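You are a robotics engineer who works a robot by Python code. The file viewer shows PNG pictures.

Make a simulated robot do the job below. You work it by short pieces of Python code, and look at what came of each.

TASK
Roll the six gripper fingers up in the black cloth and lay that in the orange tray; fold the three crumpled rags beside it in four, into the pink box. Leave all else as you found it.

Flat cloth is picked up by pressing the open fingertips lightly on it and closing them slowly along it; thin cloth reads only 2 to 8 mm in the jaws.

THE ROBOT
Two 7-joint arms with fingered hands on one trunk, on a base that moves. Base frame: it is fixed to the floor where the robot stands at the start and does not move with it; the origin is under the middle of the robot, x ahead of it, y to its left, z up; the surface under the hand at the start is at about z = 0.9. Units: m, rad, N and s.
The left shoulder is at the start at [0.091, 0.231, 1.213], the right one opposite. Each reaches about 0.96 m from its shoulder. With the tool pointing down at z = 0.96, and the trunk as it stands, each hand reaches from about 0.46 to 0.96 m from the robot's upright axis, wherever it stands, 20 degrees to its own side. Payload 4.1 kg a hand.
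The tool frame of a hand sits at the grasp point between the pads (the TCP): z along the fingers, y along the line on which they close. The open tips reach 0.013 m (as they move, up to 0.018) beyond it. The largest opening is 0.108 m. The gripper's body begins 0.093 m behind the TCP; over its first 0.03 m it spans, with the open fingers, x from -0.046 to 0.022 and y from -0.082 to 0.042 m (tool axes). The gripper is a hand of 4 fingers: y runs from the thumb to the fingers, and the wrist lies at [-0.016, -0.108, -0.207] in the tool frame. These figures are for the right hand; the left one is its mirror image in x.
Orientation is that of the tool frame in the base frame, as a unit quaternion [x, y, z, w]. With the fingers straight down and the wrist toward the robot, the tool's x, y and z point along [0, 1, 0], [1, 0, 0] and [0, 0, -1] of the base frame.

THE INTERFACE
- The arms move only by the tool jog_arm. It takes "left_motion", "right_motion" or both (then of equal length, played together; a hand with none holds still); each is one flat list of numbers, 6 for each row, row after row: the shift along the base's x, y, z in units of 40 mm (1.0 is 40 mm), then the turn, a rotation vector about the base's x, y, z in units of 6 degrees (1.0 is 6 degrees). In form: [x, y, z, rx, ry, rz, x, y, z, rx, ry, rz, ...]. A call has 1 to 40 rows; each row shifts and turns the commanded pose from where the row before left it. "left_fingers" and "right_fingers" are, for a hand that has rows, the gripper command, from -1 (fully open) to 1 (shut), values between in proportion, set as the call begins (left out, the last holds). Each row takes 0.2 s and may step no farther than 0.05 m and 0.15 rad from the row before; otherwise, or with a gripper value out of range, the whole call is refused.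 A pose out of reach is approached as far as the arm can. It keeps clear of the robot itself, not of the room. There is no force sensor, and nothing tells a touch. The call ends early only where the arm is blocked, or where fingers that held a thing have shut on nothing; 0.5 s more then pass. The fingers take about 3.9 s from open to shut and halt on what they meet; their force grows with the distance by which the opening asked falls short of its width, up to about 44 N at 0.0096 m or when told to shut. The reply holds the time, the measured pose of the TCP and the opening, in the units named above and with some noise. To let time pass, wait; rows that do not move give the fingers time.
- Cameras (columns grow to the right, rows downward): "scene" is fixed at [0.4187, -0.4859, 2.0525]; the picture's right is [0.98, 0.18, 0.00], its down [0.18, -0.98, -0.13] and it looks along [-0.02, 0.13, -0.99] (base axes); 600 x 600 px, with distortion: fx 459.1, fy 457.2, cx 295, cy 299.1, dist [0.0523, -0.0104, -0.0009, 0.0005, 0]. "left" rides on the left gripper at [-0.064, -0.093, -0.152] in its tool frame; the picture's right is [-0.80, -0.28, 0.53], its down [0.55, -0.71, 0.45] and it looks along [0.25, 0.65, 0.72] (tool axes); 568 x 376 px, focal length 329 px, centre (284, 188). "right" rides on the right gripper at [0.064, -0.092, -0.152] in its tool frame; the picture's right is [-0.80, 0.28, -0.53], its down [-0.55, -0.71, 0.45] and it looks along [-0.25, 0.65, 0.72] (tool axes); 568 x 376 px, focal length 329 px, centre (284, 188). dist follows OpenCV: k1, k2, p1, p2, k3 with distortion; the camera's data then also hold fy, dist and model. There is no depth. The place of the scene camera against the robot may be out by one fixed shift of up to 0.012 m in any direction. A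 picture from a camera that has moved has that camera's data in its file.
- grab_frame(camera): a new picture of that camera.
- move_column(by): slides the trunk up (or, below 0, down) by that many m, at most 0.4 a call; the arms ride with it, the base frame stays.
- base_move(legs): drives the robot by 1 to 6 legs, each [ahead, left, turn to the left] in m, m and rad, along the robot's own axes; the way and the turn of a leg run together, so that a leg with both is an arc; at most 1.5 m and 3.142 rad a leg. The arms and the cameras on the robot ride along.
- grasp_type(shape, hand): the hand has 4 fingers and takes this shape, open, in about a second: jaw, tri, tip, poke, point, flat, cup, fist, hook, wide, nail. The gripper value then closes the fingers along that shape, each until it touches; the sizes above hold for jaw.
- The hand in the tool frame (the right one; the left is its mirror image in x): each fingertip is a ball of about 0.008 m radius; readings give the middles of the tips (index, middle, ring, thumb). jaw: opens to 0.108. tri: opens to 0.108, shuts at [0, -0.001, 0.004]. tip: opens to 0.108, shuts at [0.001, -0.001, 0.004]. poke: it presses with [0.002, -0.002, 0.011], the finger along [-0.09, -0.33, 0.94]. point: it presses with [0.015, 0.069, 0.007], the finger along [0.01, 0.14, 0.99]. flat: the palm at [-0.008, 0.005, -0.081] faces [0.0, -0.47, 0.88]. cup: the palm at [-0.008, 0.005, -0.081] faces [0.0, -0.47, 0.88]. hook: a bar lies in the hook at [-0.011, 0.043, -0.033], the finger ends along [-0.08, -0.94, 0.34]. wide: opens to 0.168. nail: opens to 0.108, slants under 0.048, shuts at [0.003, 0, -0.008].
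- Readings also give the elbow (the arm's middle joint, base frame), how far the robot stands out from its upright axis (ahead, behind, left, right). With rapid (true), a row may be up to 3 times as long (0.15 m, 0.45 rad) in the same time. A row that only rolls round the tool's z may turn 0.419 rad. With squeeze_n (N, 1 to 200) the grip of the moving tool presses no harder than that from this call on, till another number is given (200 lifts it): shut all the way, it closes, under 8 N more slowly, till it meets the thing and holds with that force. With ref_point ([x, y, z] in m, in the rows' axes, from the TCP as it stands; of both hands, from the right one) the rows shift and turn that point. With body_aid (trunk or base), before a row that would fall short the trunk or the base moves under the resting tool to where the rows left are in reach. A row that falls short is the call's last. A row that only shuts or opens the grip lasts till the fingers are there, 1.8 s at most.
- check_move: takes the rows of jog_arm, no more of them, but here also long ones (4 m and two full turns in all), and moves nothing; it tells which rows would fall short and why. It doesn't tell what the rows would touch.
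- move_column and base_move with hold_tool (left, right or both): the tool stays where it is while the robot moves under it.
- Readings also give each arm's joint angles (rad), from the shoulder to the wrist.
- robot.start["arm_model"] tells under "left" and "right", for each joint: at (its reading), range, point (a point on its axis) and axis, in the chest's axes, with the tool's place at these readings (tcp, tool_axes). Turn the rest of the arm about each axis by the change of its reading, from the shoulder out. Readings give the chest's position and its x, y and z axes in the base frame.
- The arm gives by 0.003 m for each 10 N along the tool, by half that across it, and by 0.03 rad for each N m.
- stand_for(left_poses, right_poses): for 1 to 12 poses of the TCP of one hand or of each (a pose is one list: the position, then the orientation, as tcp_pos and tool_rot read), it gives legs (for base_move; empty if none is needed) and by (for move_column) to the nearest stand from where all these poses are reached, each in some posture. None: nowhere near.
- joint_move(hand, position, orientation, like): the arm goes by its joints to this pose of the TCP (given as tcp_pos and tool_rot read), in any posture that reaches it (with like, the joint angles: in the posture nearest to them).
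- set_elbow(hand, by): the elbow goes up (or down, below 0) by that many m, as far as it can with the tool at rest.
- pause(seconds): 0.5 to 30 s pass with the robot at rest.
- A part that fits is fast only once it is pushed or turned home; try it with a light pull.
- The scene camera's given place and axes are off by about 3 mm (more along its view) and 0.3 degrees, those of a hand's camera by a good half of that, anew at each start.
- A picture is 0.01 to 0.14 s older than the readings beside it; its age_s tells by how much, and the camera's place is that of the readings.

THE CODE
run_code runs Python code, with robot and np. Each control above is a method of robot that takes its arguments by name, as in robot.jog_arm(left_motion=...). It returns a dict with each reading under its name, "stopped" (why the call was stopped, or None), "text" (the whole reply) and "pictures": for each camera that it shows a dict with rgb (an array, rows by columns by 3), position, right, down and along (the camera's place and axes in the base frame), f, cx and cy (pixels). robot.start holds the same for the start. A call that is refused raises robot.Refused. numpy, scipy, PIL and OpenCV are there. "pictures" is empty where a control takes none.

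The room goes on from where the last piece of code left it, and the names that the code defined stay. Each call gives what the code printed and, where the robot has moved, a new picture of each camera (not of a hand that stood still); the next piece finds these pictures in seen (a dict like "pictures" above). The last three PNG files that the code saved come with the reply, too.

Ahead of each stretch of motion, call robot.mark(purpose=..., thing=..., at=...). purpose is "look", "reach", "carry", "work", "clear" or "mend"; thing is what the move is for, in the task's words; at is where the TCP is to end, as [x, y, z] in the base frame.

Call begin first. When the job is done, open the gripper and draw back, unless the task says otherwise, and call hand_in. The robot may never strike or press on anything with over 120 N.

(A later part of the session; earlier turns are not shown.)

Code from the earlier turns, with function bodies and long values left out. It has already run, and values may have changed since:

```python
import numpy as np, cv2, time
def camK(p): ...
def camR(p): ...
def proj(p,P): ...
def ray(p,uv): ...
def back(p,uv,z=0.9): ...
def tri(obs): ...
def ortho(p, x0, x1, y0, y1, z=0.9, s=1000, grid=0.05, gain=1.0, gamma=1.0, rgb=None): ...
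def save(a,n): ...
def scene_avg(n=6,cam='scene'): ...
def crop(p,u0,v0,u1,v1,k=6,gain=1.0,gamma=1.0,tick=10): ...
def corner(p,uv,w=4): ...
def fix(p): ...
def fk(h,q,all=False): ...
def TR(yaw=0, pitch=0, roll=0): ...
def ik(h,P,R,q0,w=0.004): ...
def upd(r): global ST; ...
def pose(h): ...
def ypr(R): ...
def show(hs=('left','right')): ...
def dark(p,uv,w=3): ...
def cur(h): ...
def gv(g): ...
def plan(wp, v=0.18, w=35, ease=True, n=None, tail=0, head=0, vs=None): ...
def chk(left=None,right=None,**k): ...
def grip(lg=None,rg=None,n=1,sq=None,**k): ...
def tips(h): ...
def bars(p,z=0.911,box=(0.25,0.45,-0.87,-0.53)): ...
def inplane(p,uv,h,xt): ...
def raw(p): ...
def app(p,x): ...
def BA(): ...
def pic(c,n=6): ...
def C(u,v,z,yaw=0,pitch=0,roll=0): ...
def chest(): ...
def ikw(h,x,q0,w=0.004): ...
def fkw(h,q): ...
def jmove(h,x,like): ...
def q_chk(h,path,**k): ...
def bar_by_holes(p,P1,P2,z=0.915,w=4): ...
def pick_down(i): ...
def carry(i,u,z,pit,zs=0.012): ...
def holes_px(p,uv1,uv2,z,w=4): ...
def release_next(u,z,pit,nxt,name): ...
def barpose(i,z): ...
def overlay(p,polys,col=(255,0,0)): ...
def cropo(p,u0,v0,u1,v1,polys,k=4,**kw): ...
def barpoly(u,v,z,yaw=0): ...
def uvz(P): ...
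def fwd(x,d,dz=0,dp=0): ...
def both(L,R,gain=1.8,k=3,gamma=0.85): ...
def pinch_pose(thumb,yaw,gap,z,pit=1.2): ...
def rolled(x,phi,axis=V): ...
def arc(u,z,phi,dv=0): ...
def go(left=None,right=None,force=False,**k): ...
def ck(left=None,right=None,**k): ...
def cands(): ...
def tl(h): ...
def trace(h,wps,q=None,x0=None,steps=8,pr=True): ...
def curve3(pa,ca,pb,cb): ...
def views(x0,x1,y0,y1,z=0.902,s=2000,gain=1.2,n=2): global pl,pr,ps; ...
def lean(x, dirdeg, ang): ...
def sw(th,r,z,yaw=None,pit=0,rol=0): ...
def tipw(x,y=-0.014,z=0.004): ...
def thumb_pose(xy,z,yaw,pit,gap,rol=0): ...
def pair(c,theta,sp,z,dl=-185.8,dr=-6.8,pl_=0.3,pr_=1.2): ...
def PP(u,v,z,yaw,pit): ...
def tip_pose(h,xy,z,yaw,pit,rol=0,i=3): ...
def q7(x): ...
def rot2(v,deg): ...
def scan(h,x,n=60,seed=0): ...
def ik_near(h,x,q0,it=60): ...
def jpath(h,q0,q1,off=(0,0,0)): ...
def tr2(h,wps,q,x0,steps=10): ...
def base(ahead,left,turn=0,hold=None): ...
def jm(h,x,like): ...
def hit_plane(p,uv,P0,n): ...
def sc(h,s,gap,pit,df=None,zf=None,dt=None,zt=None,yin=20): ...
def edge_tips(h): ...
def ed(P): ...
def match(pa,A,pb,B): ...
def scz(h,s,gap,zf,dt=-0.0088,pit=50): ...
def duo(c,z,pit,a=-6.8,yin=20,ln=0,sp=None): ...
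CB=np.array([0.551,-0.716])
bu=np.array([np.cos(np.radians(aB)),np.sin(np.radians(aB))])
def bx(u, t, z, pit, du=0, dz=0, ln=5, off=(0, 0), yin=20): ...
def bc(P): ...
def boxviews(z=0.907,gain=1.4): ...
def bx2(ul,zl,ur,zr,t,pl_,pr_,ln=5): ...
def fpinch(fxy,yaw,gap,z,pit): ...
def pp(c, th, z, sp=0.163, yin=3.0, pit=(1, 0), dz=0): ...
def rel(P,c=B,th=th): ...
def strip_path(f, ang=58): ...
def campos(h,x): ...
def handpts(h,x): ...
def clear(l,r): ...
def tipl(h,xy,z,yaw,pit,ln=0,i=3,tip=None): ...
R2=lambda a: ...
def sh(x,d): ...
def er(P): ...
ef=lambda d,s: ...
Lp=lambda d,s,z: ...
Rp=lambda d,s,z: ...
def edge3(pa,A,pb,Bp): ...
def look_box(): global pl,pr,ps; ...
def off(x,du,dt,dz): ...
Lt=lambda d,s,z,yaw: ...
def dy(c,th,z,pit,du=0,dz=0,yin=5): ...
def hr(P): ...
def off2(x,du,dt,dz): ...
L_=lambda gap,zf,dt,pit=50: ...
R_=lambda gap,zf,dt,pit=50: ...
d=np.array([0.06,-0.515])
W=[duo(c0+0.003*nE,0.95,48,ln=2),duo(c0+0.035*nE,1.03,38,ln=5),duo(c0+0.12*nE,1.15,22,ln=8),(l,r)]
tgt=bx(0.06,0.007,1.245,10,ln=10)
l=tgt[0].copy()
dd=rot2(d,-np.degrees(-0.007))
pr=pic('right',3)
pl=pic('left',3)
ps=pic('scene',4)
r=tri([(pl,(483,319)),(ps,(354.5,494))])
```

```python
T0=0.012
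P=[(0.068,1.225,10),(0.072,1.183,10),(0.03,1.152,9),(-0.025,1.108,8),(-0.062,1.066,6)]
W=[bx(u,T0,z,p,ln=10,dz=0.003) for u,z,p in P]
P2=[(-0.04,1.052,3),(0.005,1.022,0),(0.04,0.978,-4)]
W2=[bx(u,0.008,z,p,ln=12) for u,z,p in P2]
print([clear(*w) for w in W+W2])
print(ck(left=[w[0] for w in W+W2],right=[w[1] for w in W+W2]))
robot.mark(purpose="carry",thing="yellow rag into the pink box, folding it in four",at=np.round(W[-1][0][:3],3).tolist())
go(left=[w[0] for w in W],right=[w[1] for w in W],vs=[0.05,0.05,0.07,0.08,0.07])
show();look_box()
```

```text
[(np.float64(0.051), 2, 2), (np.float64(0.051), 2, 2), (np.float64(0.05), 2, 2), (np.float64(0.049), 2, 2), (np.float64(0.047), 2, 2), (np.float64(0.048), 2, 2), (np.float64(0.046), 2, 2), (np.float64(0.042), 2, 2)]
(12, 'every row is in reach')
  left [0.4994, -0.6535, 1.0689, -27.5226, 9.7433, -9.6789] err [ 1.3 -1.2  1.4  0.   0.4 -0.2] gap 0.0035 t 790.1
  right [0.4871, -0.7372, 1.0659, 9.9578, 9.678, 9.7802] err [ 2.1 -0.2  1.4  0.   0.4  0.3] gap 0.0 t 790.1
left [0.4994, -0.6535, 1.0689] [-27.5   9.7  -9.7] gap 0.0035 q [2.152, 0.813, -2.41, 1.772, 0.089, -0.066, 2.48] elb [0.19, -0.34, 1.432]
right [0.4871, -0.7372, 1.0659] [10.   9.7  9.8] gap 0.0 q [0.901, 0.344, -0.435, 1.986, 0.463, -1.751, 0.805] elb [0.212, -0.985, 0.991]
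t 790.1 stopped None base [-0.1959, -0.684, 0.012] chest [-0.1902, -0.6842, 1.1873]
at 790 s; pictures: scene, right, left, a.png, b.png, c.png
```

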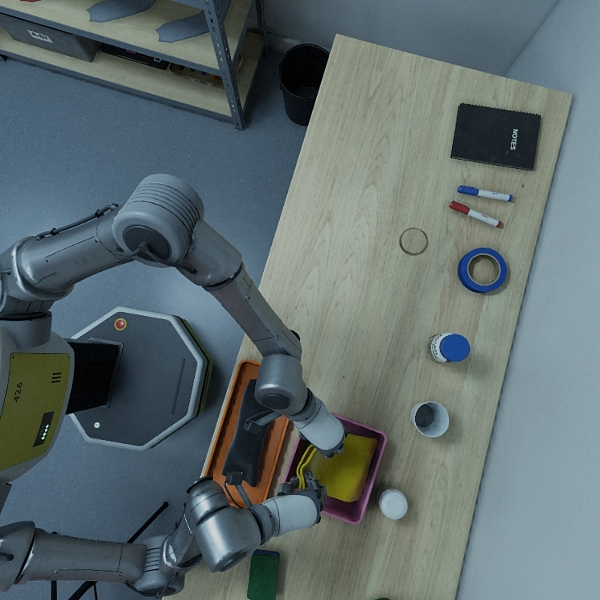

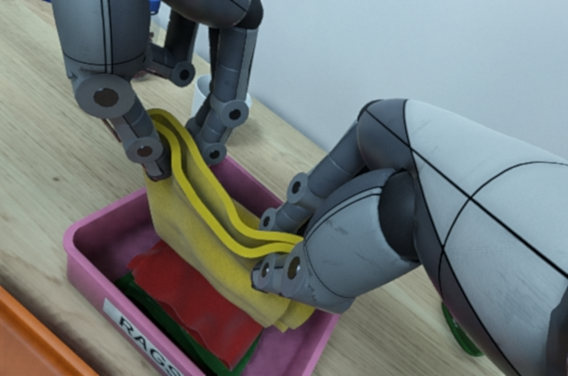

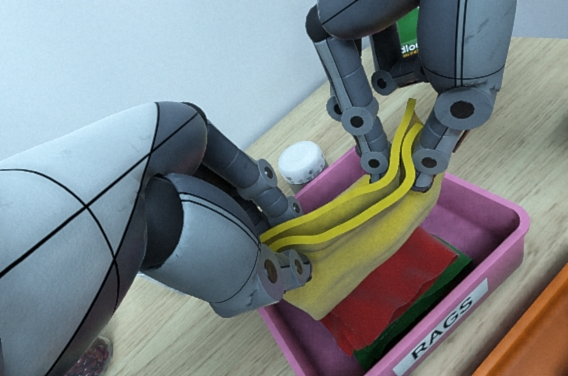

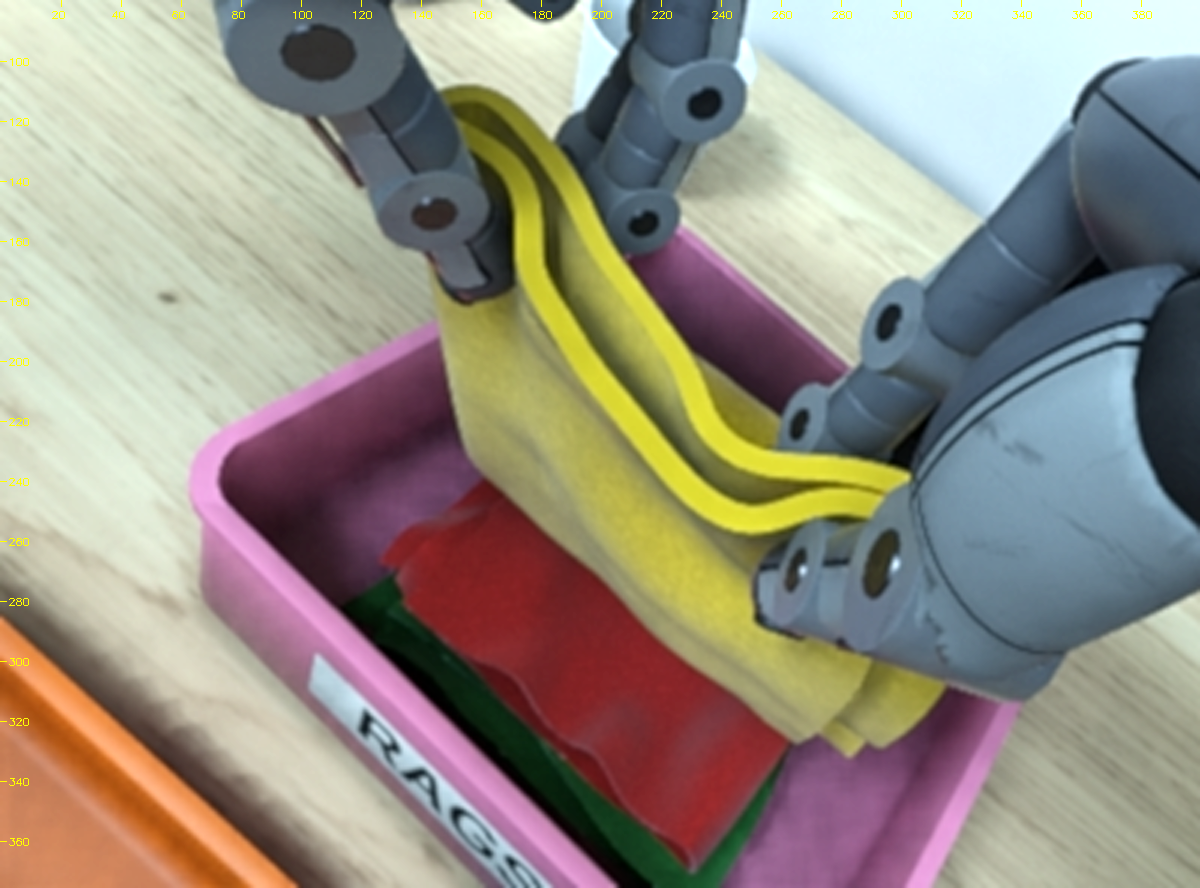

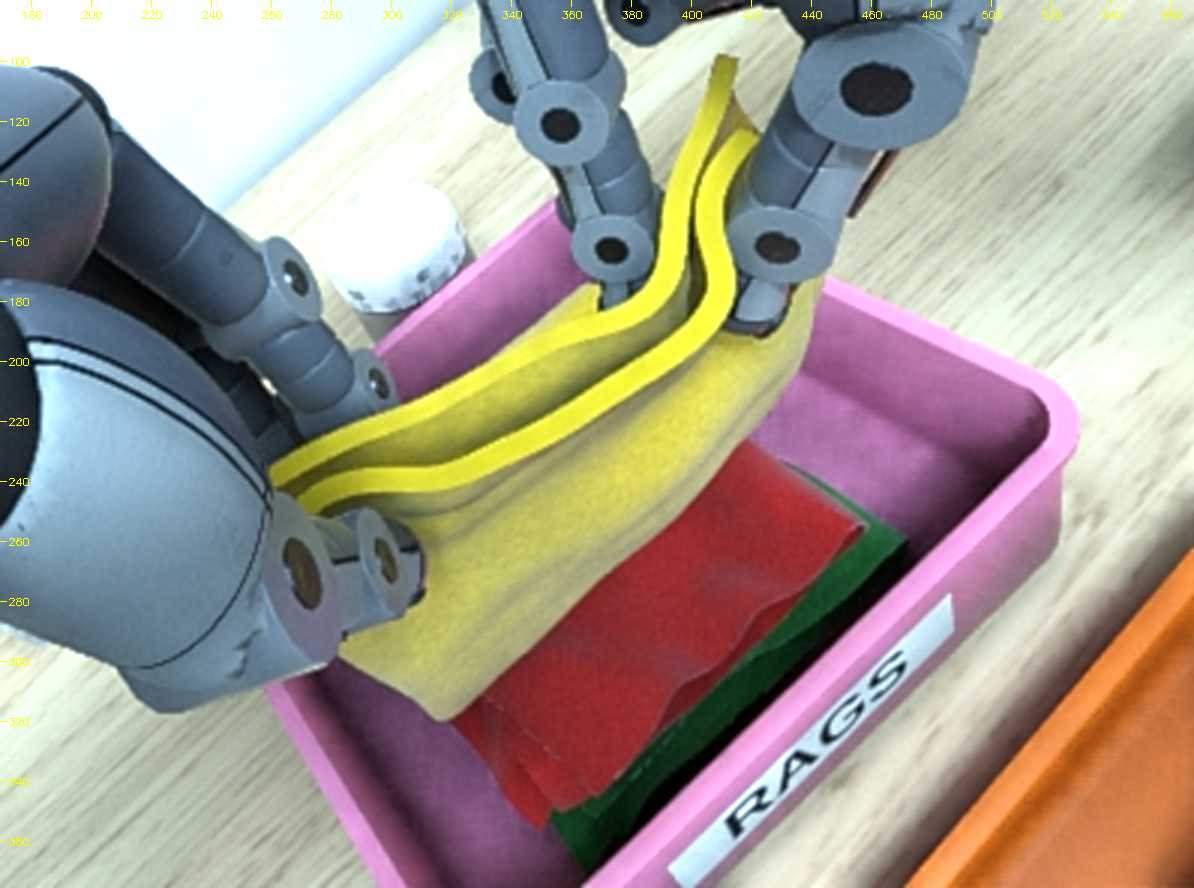

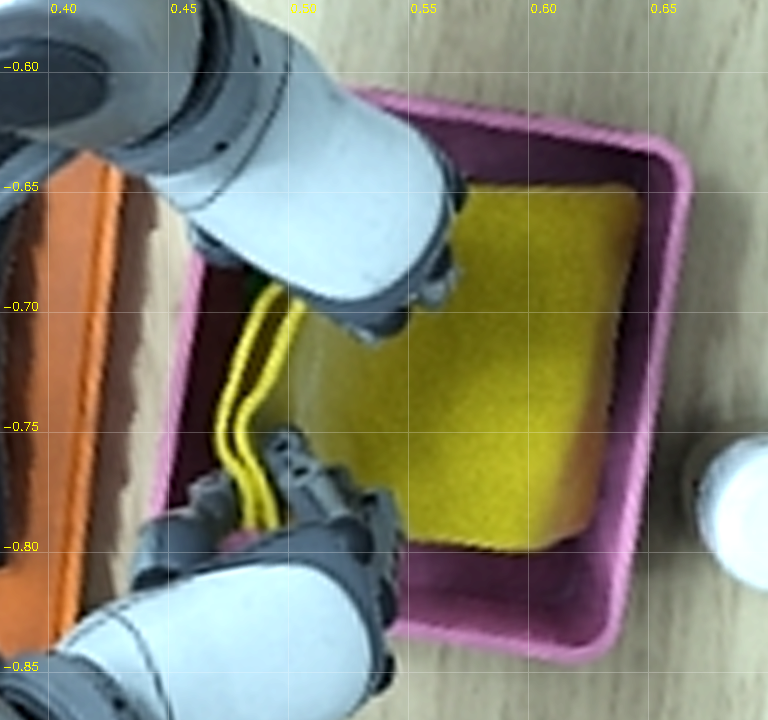

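```python
W=[bx(-0.092,T0,1.07,6,ln=10,dz=0.002)]
go(left=[w[0] for w in W],right=[w[1] for w in W],v=0.04)
look_box()
```

```text
left [0.4699, -0.6491, 1.072, -27.4587, 9.6868, -9.7907] err [ 1.4 -1.4  1.   0.1  0.4 -0.3] gap 0.0035 t 791.7
  right [0.4572, -0.7324, 1.0709, 9.9578, 9.678, 9.7802] err [1.8 0.1 1.9 0.  0.4 0.3] gap 0.0 t 791.7
at 792 s; pictures: scene, right, left, a.png, b.png, c.png
```

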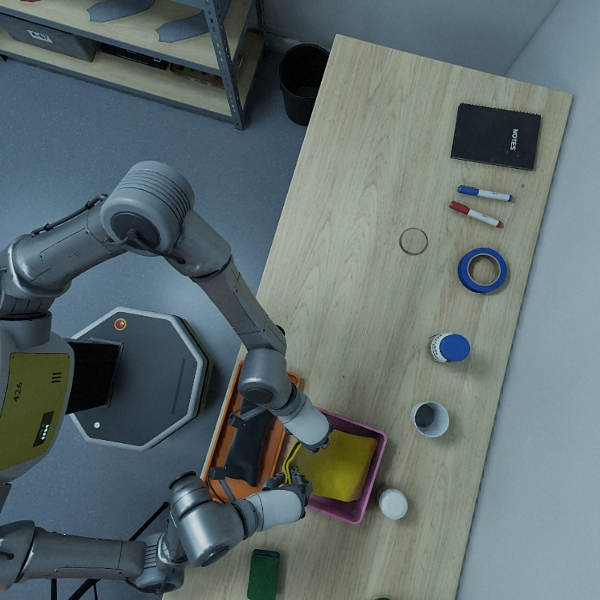

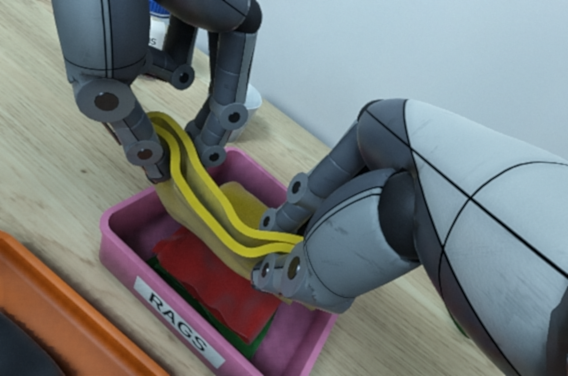

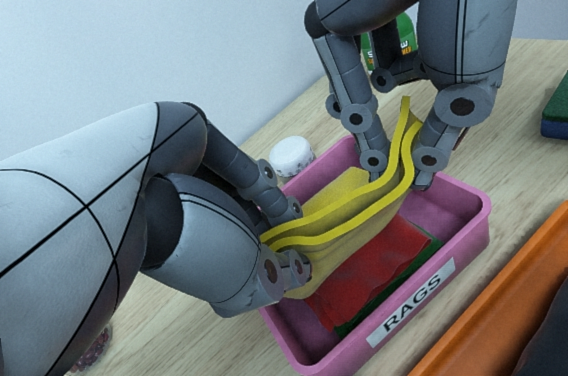

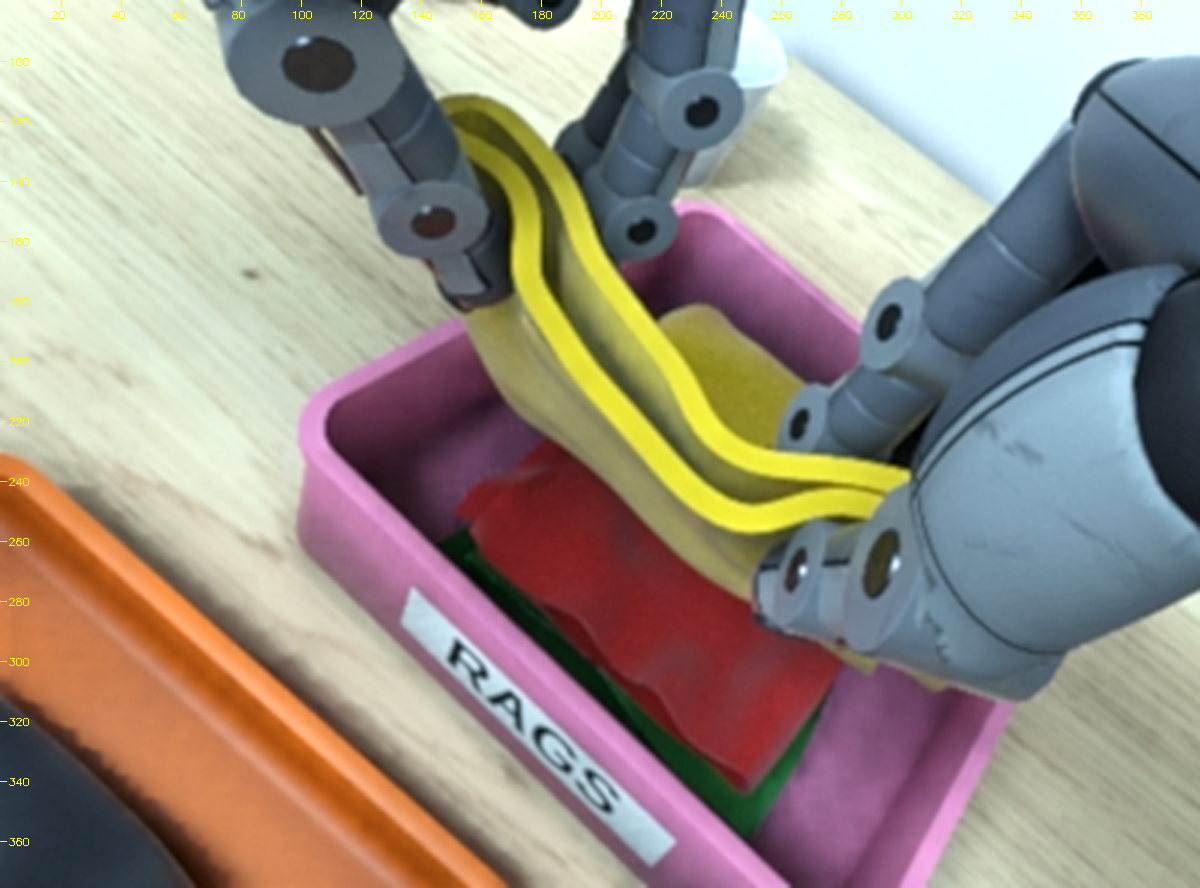

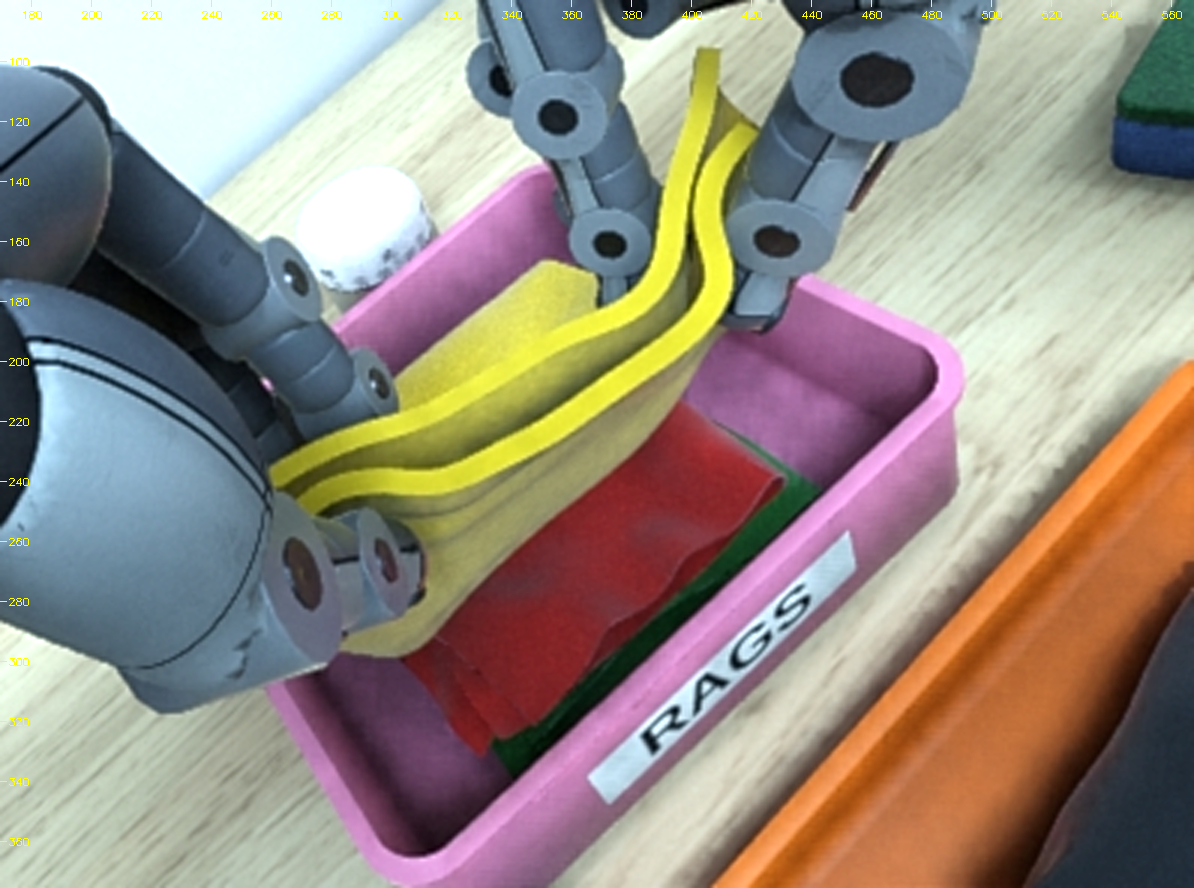

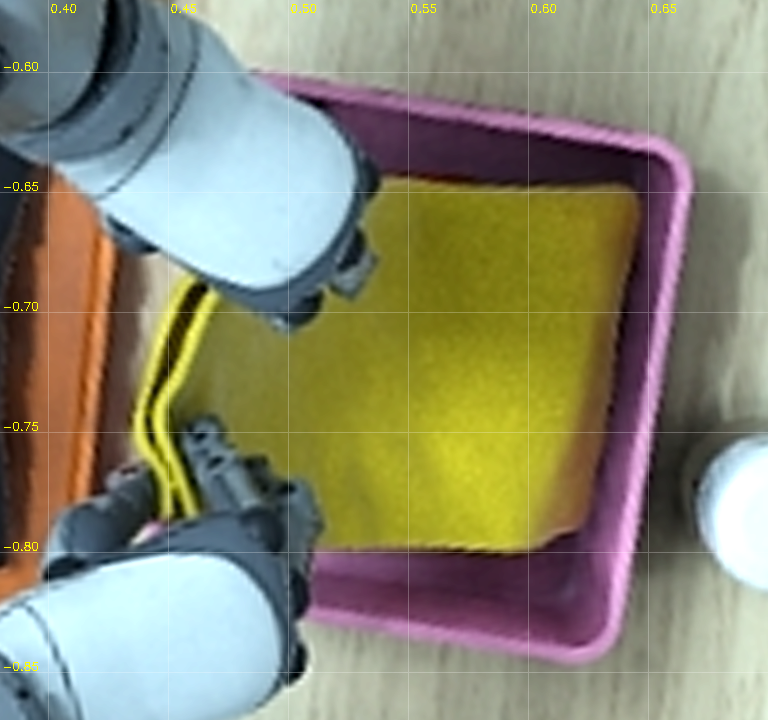

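```python
W=[bx(-0.097,T0,1.108,6,ln=10,dz=0.0)]
go(left=[w[0] for w in W],right=[w[1] for w in W],v=0.04)
look_box()
```

```text
left [0.4652, -0.6479, 1.1095, -27.4587, 9.6868, -9.7907] err [ 1.7 -1.   1.5  0.1  0.4 -0.3] gap 0.0035 t 793.5
  right [0.4524, -0.7312, 1.1094, 9.7951, 9.6655, 9.7951] err [ 2.   0.5  1.4 -0.1  0.3  0.3] gap 0.0 t 793.5
at 794 s; pictures: scene, right, left, a.png, b.png, c.png
```

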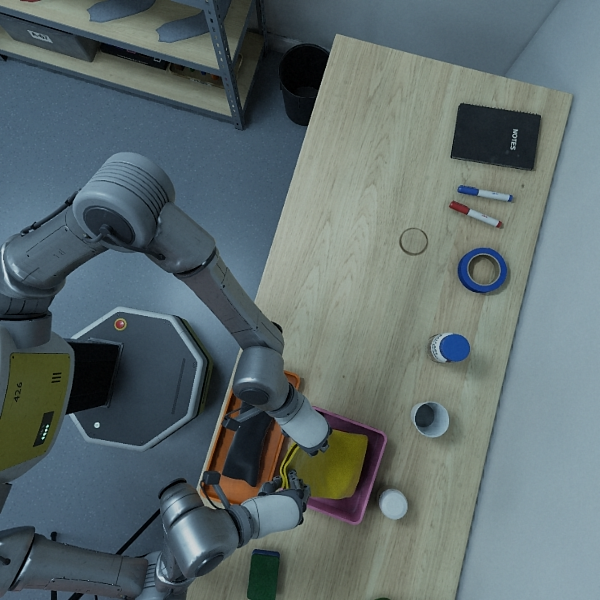

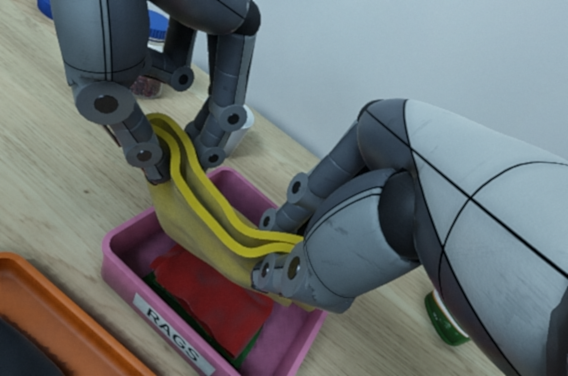

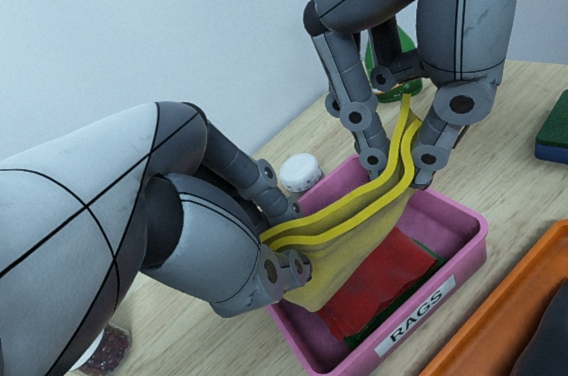

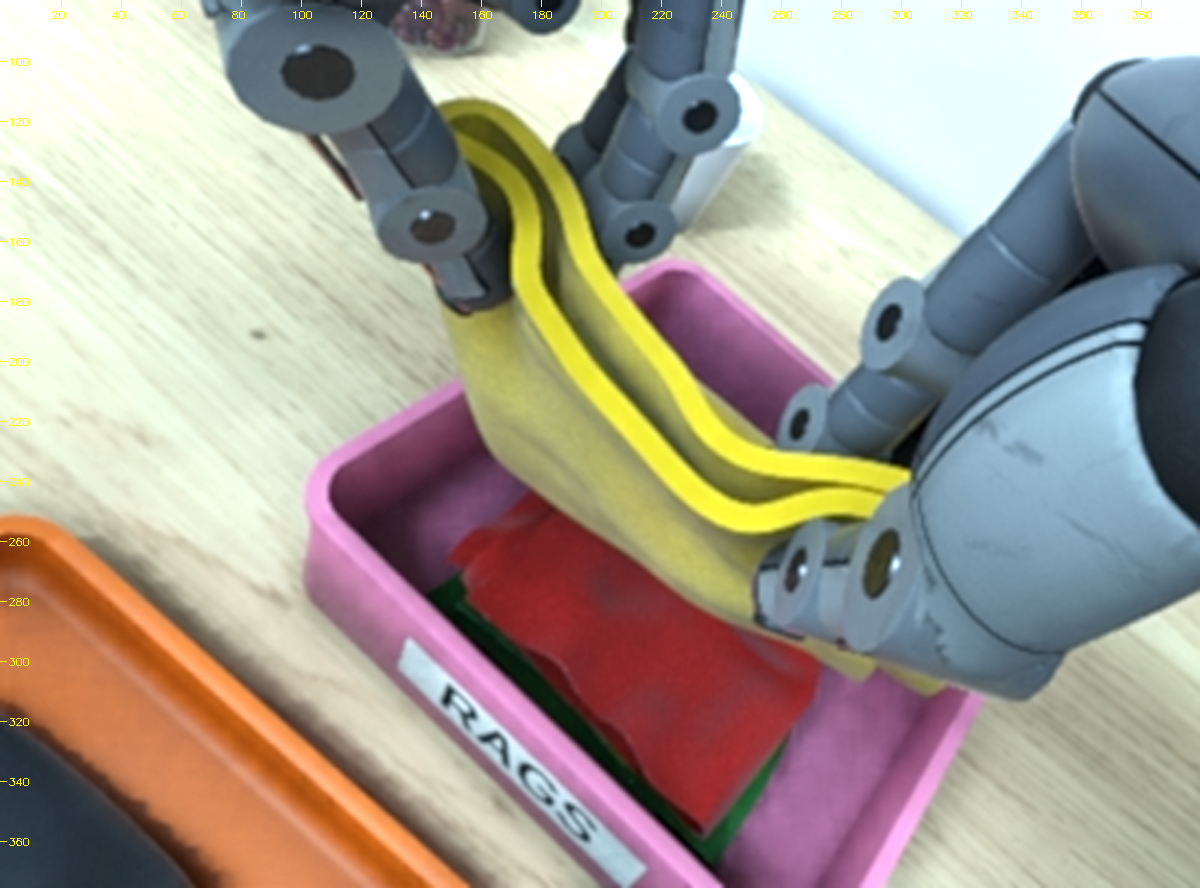

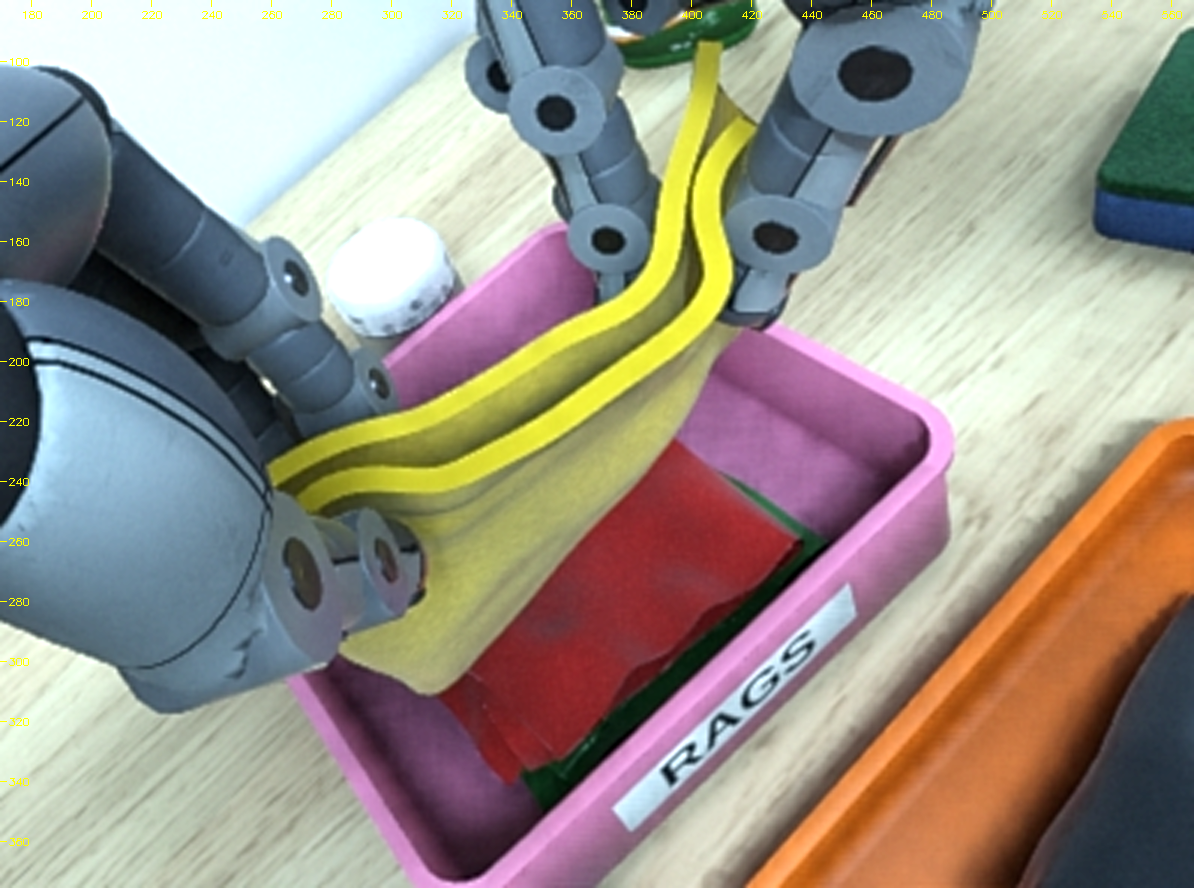

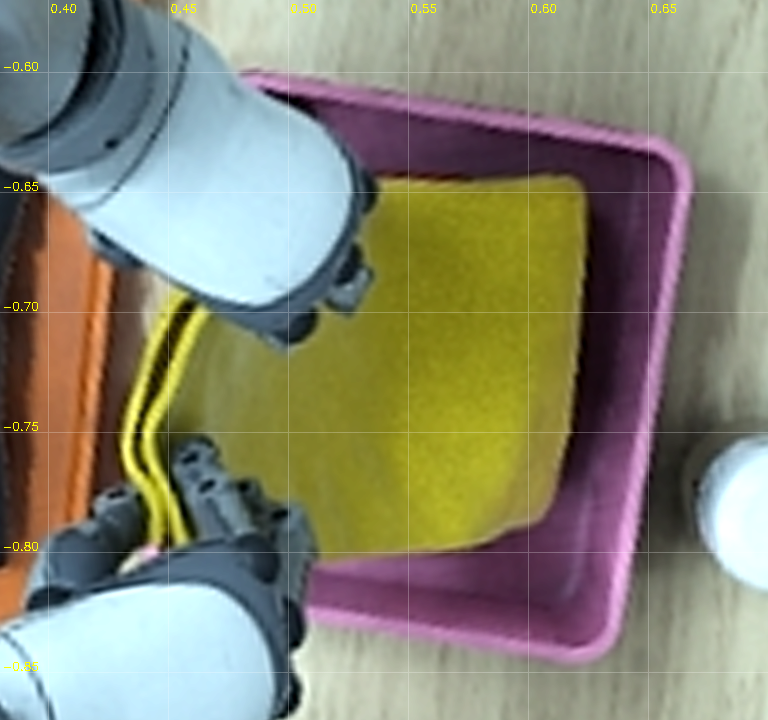

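```python
for name,obs in [('nearR',[(pr,(233,357)),(pl,(436,260))]),('nearL',[(pr,(155,279)),(pl,(357,331))])]:
    r=tri(obs);print(name,bc(r[0]),np.round(r[1],1))
save(crop(pr,120,220,340,376,5,gain=1.7,tick=10),'a.png')
save(crop(pl,290,190,480,376,5,gain=1.7,tick=10),'b.png')
```

```text
nearR [[-0.0701 -0.0589  0.9243]] [0.9 0.9]
nearL [[-0.0703  0.0493  0.931 ]] [0.4 0.5]
at 794 s; pictures: a.png, b.png
```

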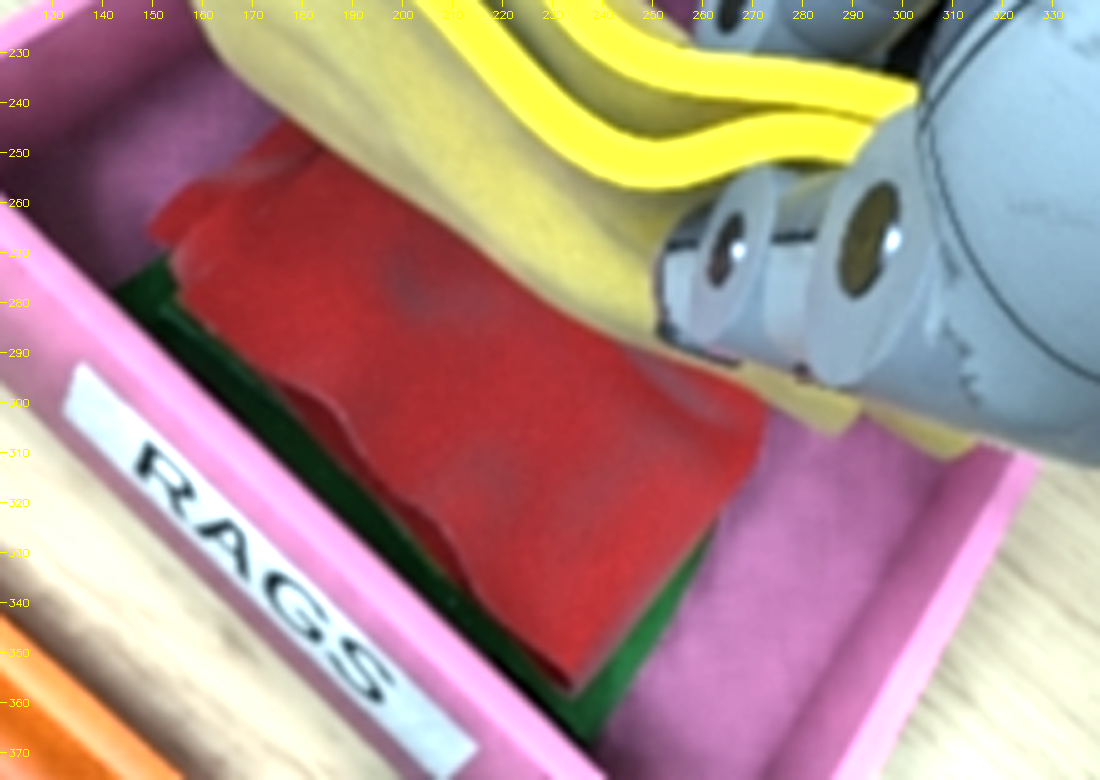

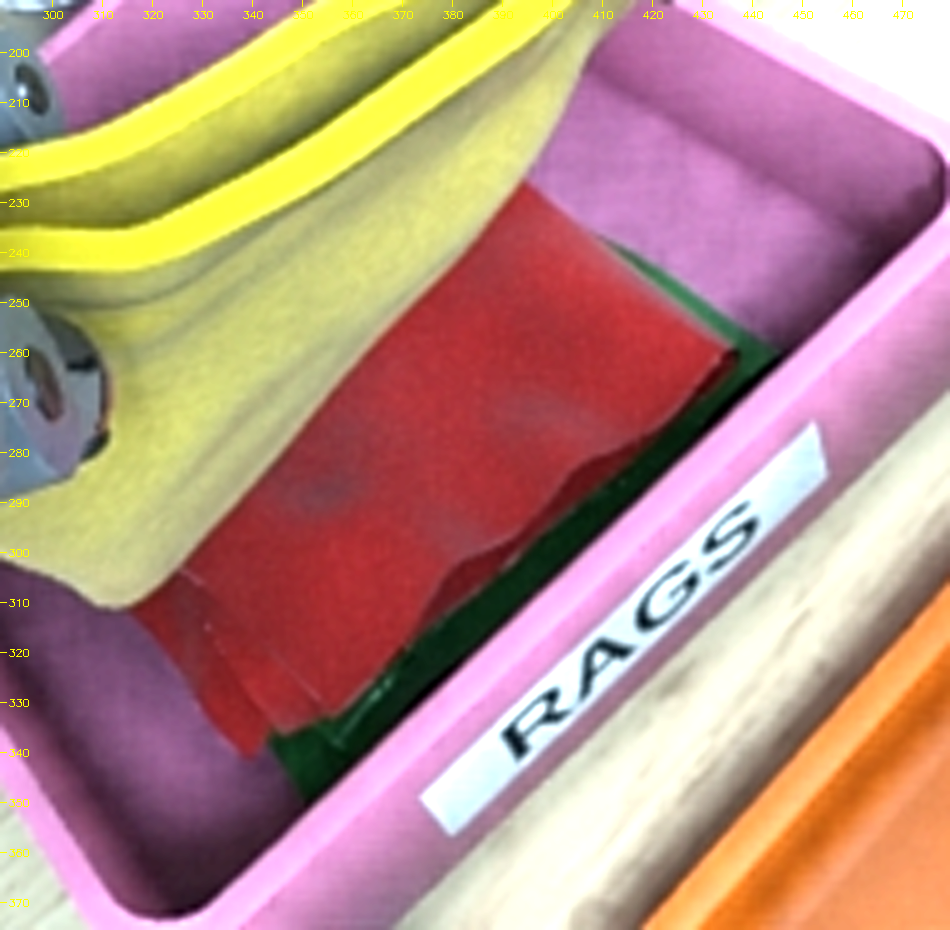

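```python
P=[(-0.078,1.072,6,0),(-0.055,1.055,5,0),(-0.02,1.043,2,-0.002),(0.012,1.018,-1,-0.004),(0.034,0.986,-4,-0.005)]
W=[bx(u,0.012,z,p,ln=10+2*(k>1),du=du) for k,(u,z,p,du) in enumerate(P)]
print([clear(*w) for w in W])
robot.mark(purpose="work",thing="fold the yellow rag in four in the pink box",at=np.round(W[-1][0][:3],3).tolist())
go(left=[w[0] for w in W],right=[w[1] for w in W],v=0.06)
show();look_box()
```

```text
[(np.float64(0.047), 2, 2), (np.float64(0.046), 2, 2), (np.float64(0.047), 2, 2), (np.float64(0.045), 2, 2), (np.float64(0.042), 2, 2)]
  left [0.592, -0.6677, 0.9877, -29.2182, 0.1964, -11.695] err [ 1.5 -1.1  1.7 -0.   0.  -0.4] gap 0.0027 t 797.6
  right [0.5836, -0.7515, 0.9888, 11.6243, 0.4669, 11.7871] err [1.2 0.5 2.8 0.  0.3 0.5] gap 0.0 t 797.6
left [0.592, -0.6677, 0.9877] [-29.2   0.2 -11.7] gap 0.0027 q [1.934, 0.536, -2.464, 1.203, 0.22, 0.332, 2.452] elb [0.253, -0.416, 1.342]
right [0.5836, -0.7515, 0.9888] [11.6  0.5 11.8] gap 0.0 q [0.991, 0.391, -0.499, 1.52, 0.663, -1.466, 0.677] elb [0.23, -0.991, 1.025]
t 797.6 stopped None base [-0.1959, -0.684, 0.012] chest [-0.1895, -0.6846, 1.1872]
at 798 s; pictures: scene, right, left, a.png, b.png, c.png
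```

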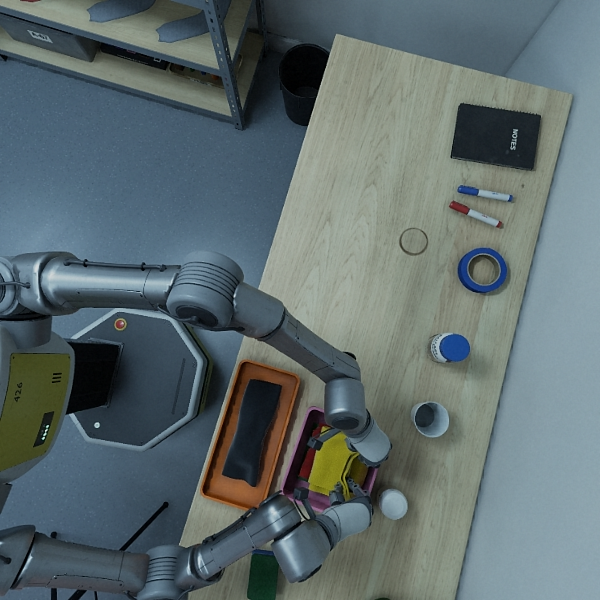

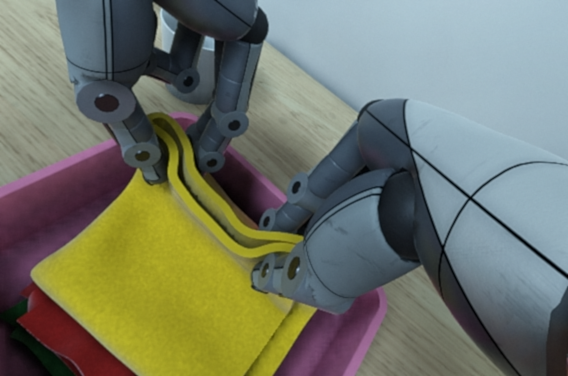

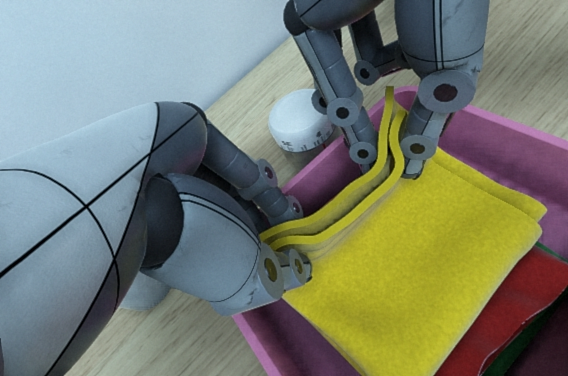

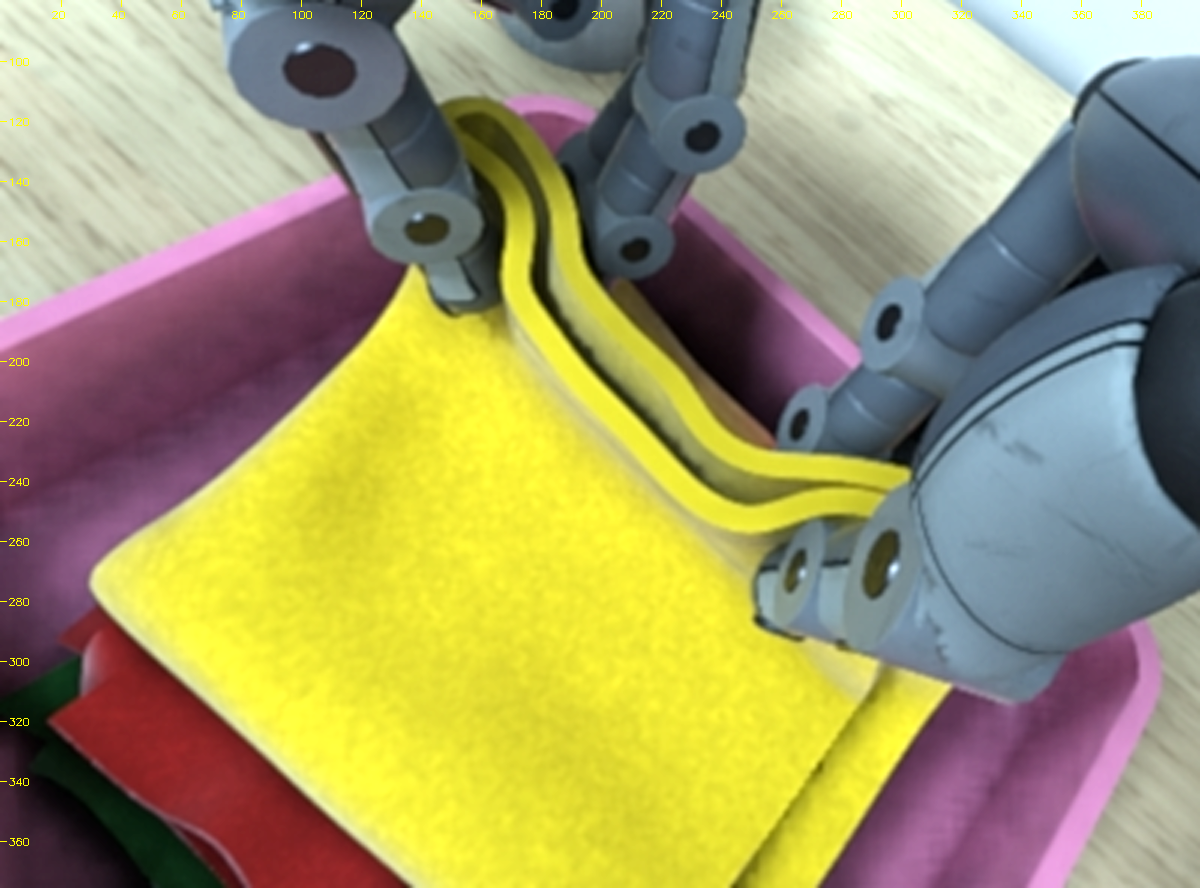

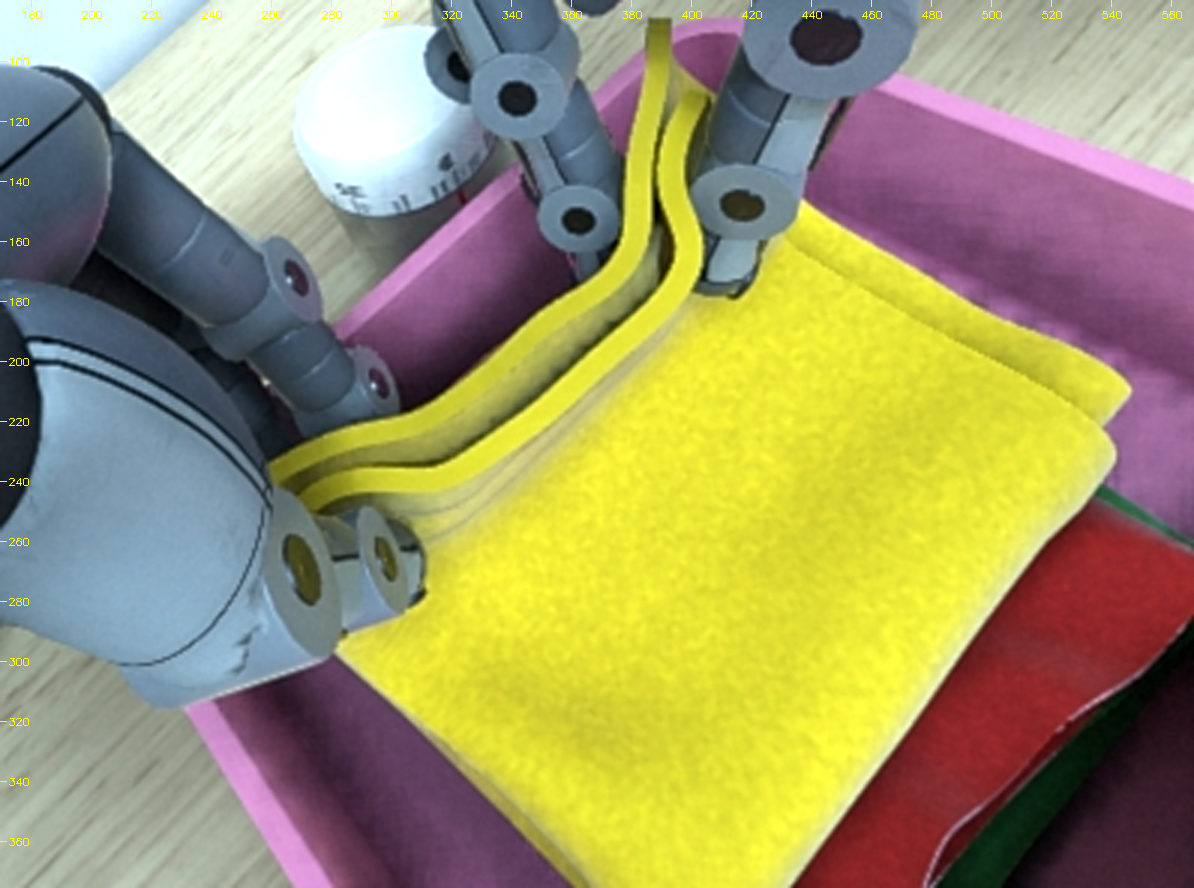

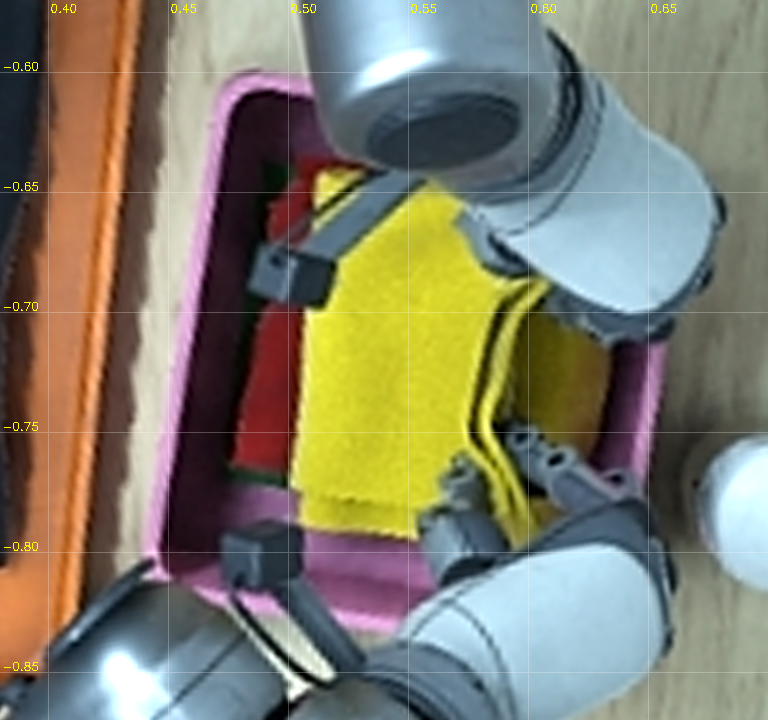

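```python
W=[bx(0.036,0.012,0.978,-12,ln=14,du=-0.005)]
print(clear(*W[0]),ck(left=[W[0][0]],right=[W[0][1]]))
go(left=[W[0][0]],right=[W[0][1]],v=0.03,w=15)
robot.mark(purpose="clear",thing="yellow rag",at=np.round(bx(0.05,0.05,1.06,0)[0][:3],3).tolist())
l,r=W[0]
go(left=[off(l,0.008,0.003,0.002)],right=[off(r,0.008,-0.003,0.002)],lg=0.026,rg=0.026,n=5,ease=False)
print(bc(tips('left')[[0,1,3]]),bc(tips('right')[[0,1,3]]))
look_box()
```

```text
(np.float64(0.038), 2, 2) (2, 'every row is in reach')
  left [0.5936, -0.6684, 0.98, -31.1637, -6.7823, -13.6247] err [ 1.1 -1.5  2.  -0.2  0.2 -0.4] gap 0.0027 t 801.6
  right [0.5857, -0.7522, 0.9808, 13.1784, -6.7246, 13.6386] err [ 1.4  0.2  2.8 -0.2  0.2  0.4] gap 0.0 t 801.6
  left [0.6025, -0.6666, 0.9818, -31.1722, -6.8817, -13.5693] err [ 1.6 -1.4  1.8 -0.2  0.1 -0.3] gap 0.0278 t 803.1
  right [0.5934, -0.757, 0.9823, 13.1784, -6.7246, 13.6386] err [ 1.6 -0.5  2.3 -0.2  0.2  0.4] gap 0.0273 t 803.1
[[0.0583 0.04   0.9777]
 [0.0651 0.0569 0.9734]
 [0.0223 0.0656 0.9815]] [[ 0.064  -0.0165  0.9782]
 [ 0.0704 -0.034   0.9736]
 [ 0.028  -0.0424  0.9817]]
at 803 s; pictures: scene, right, left, a.png, b.png, c.png
```

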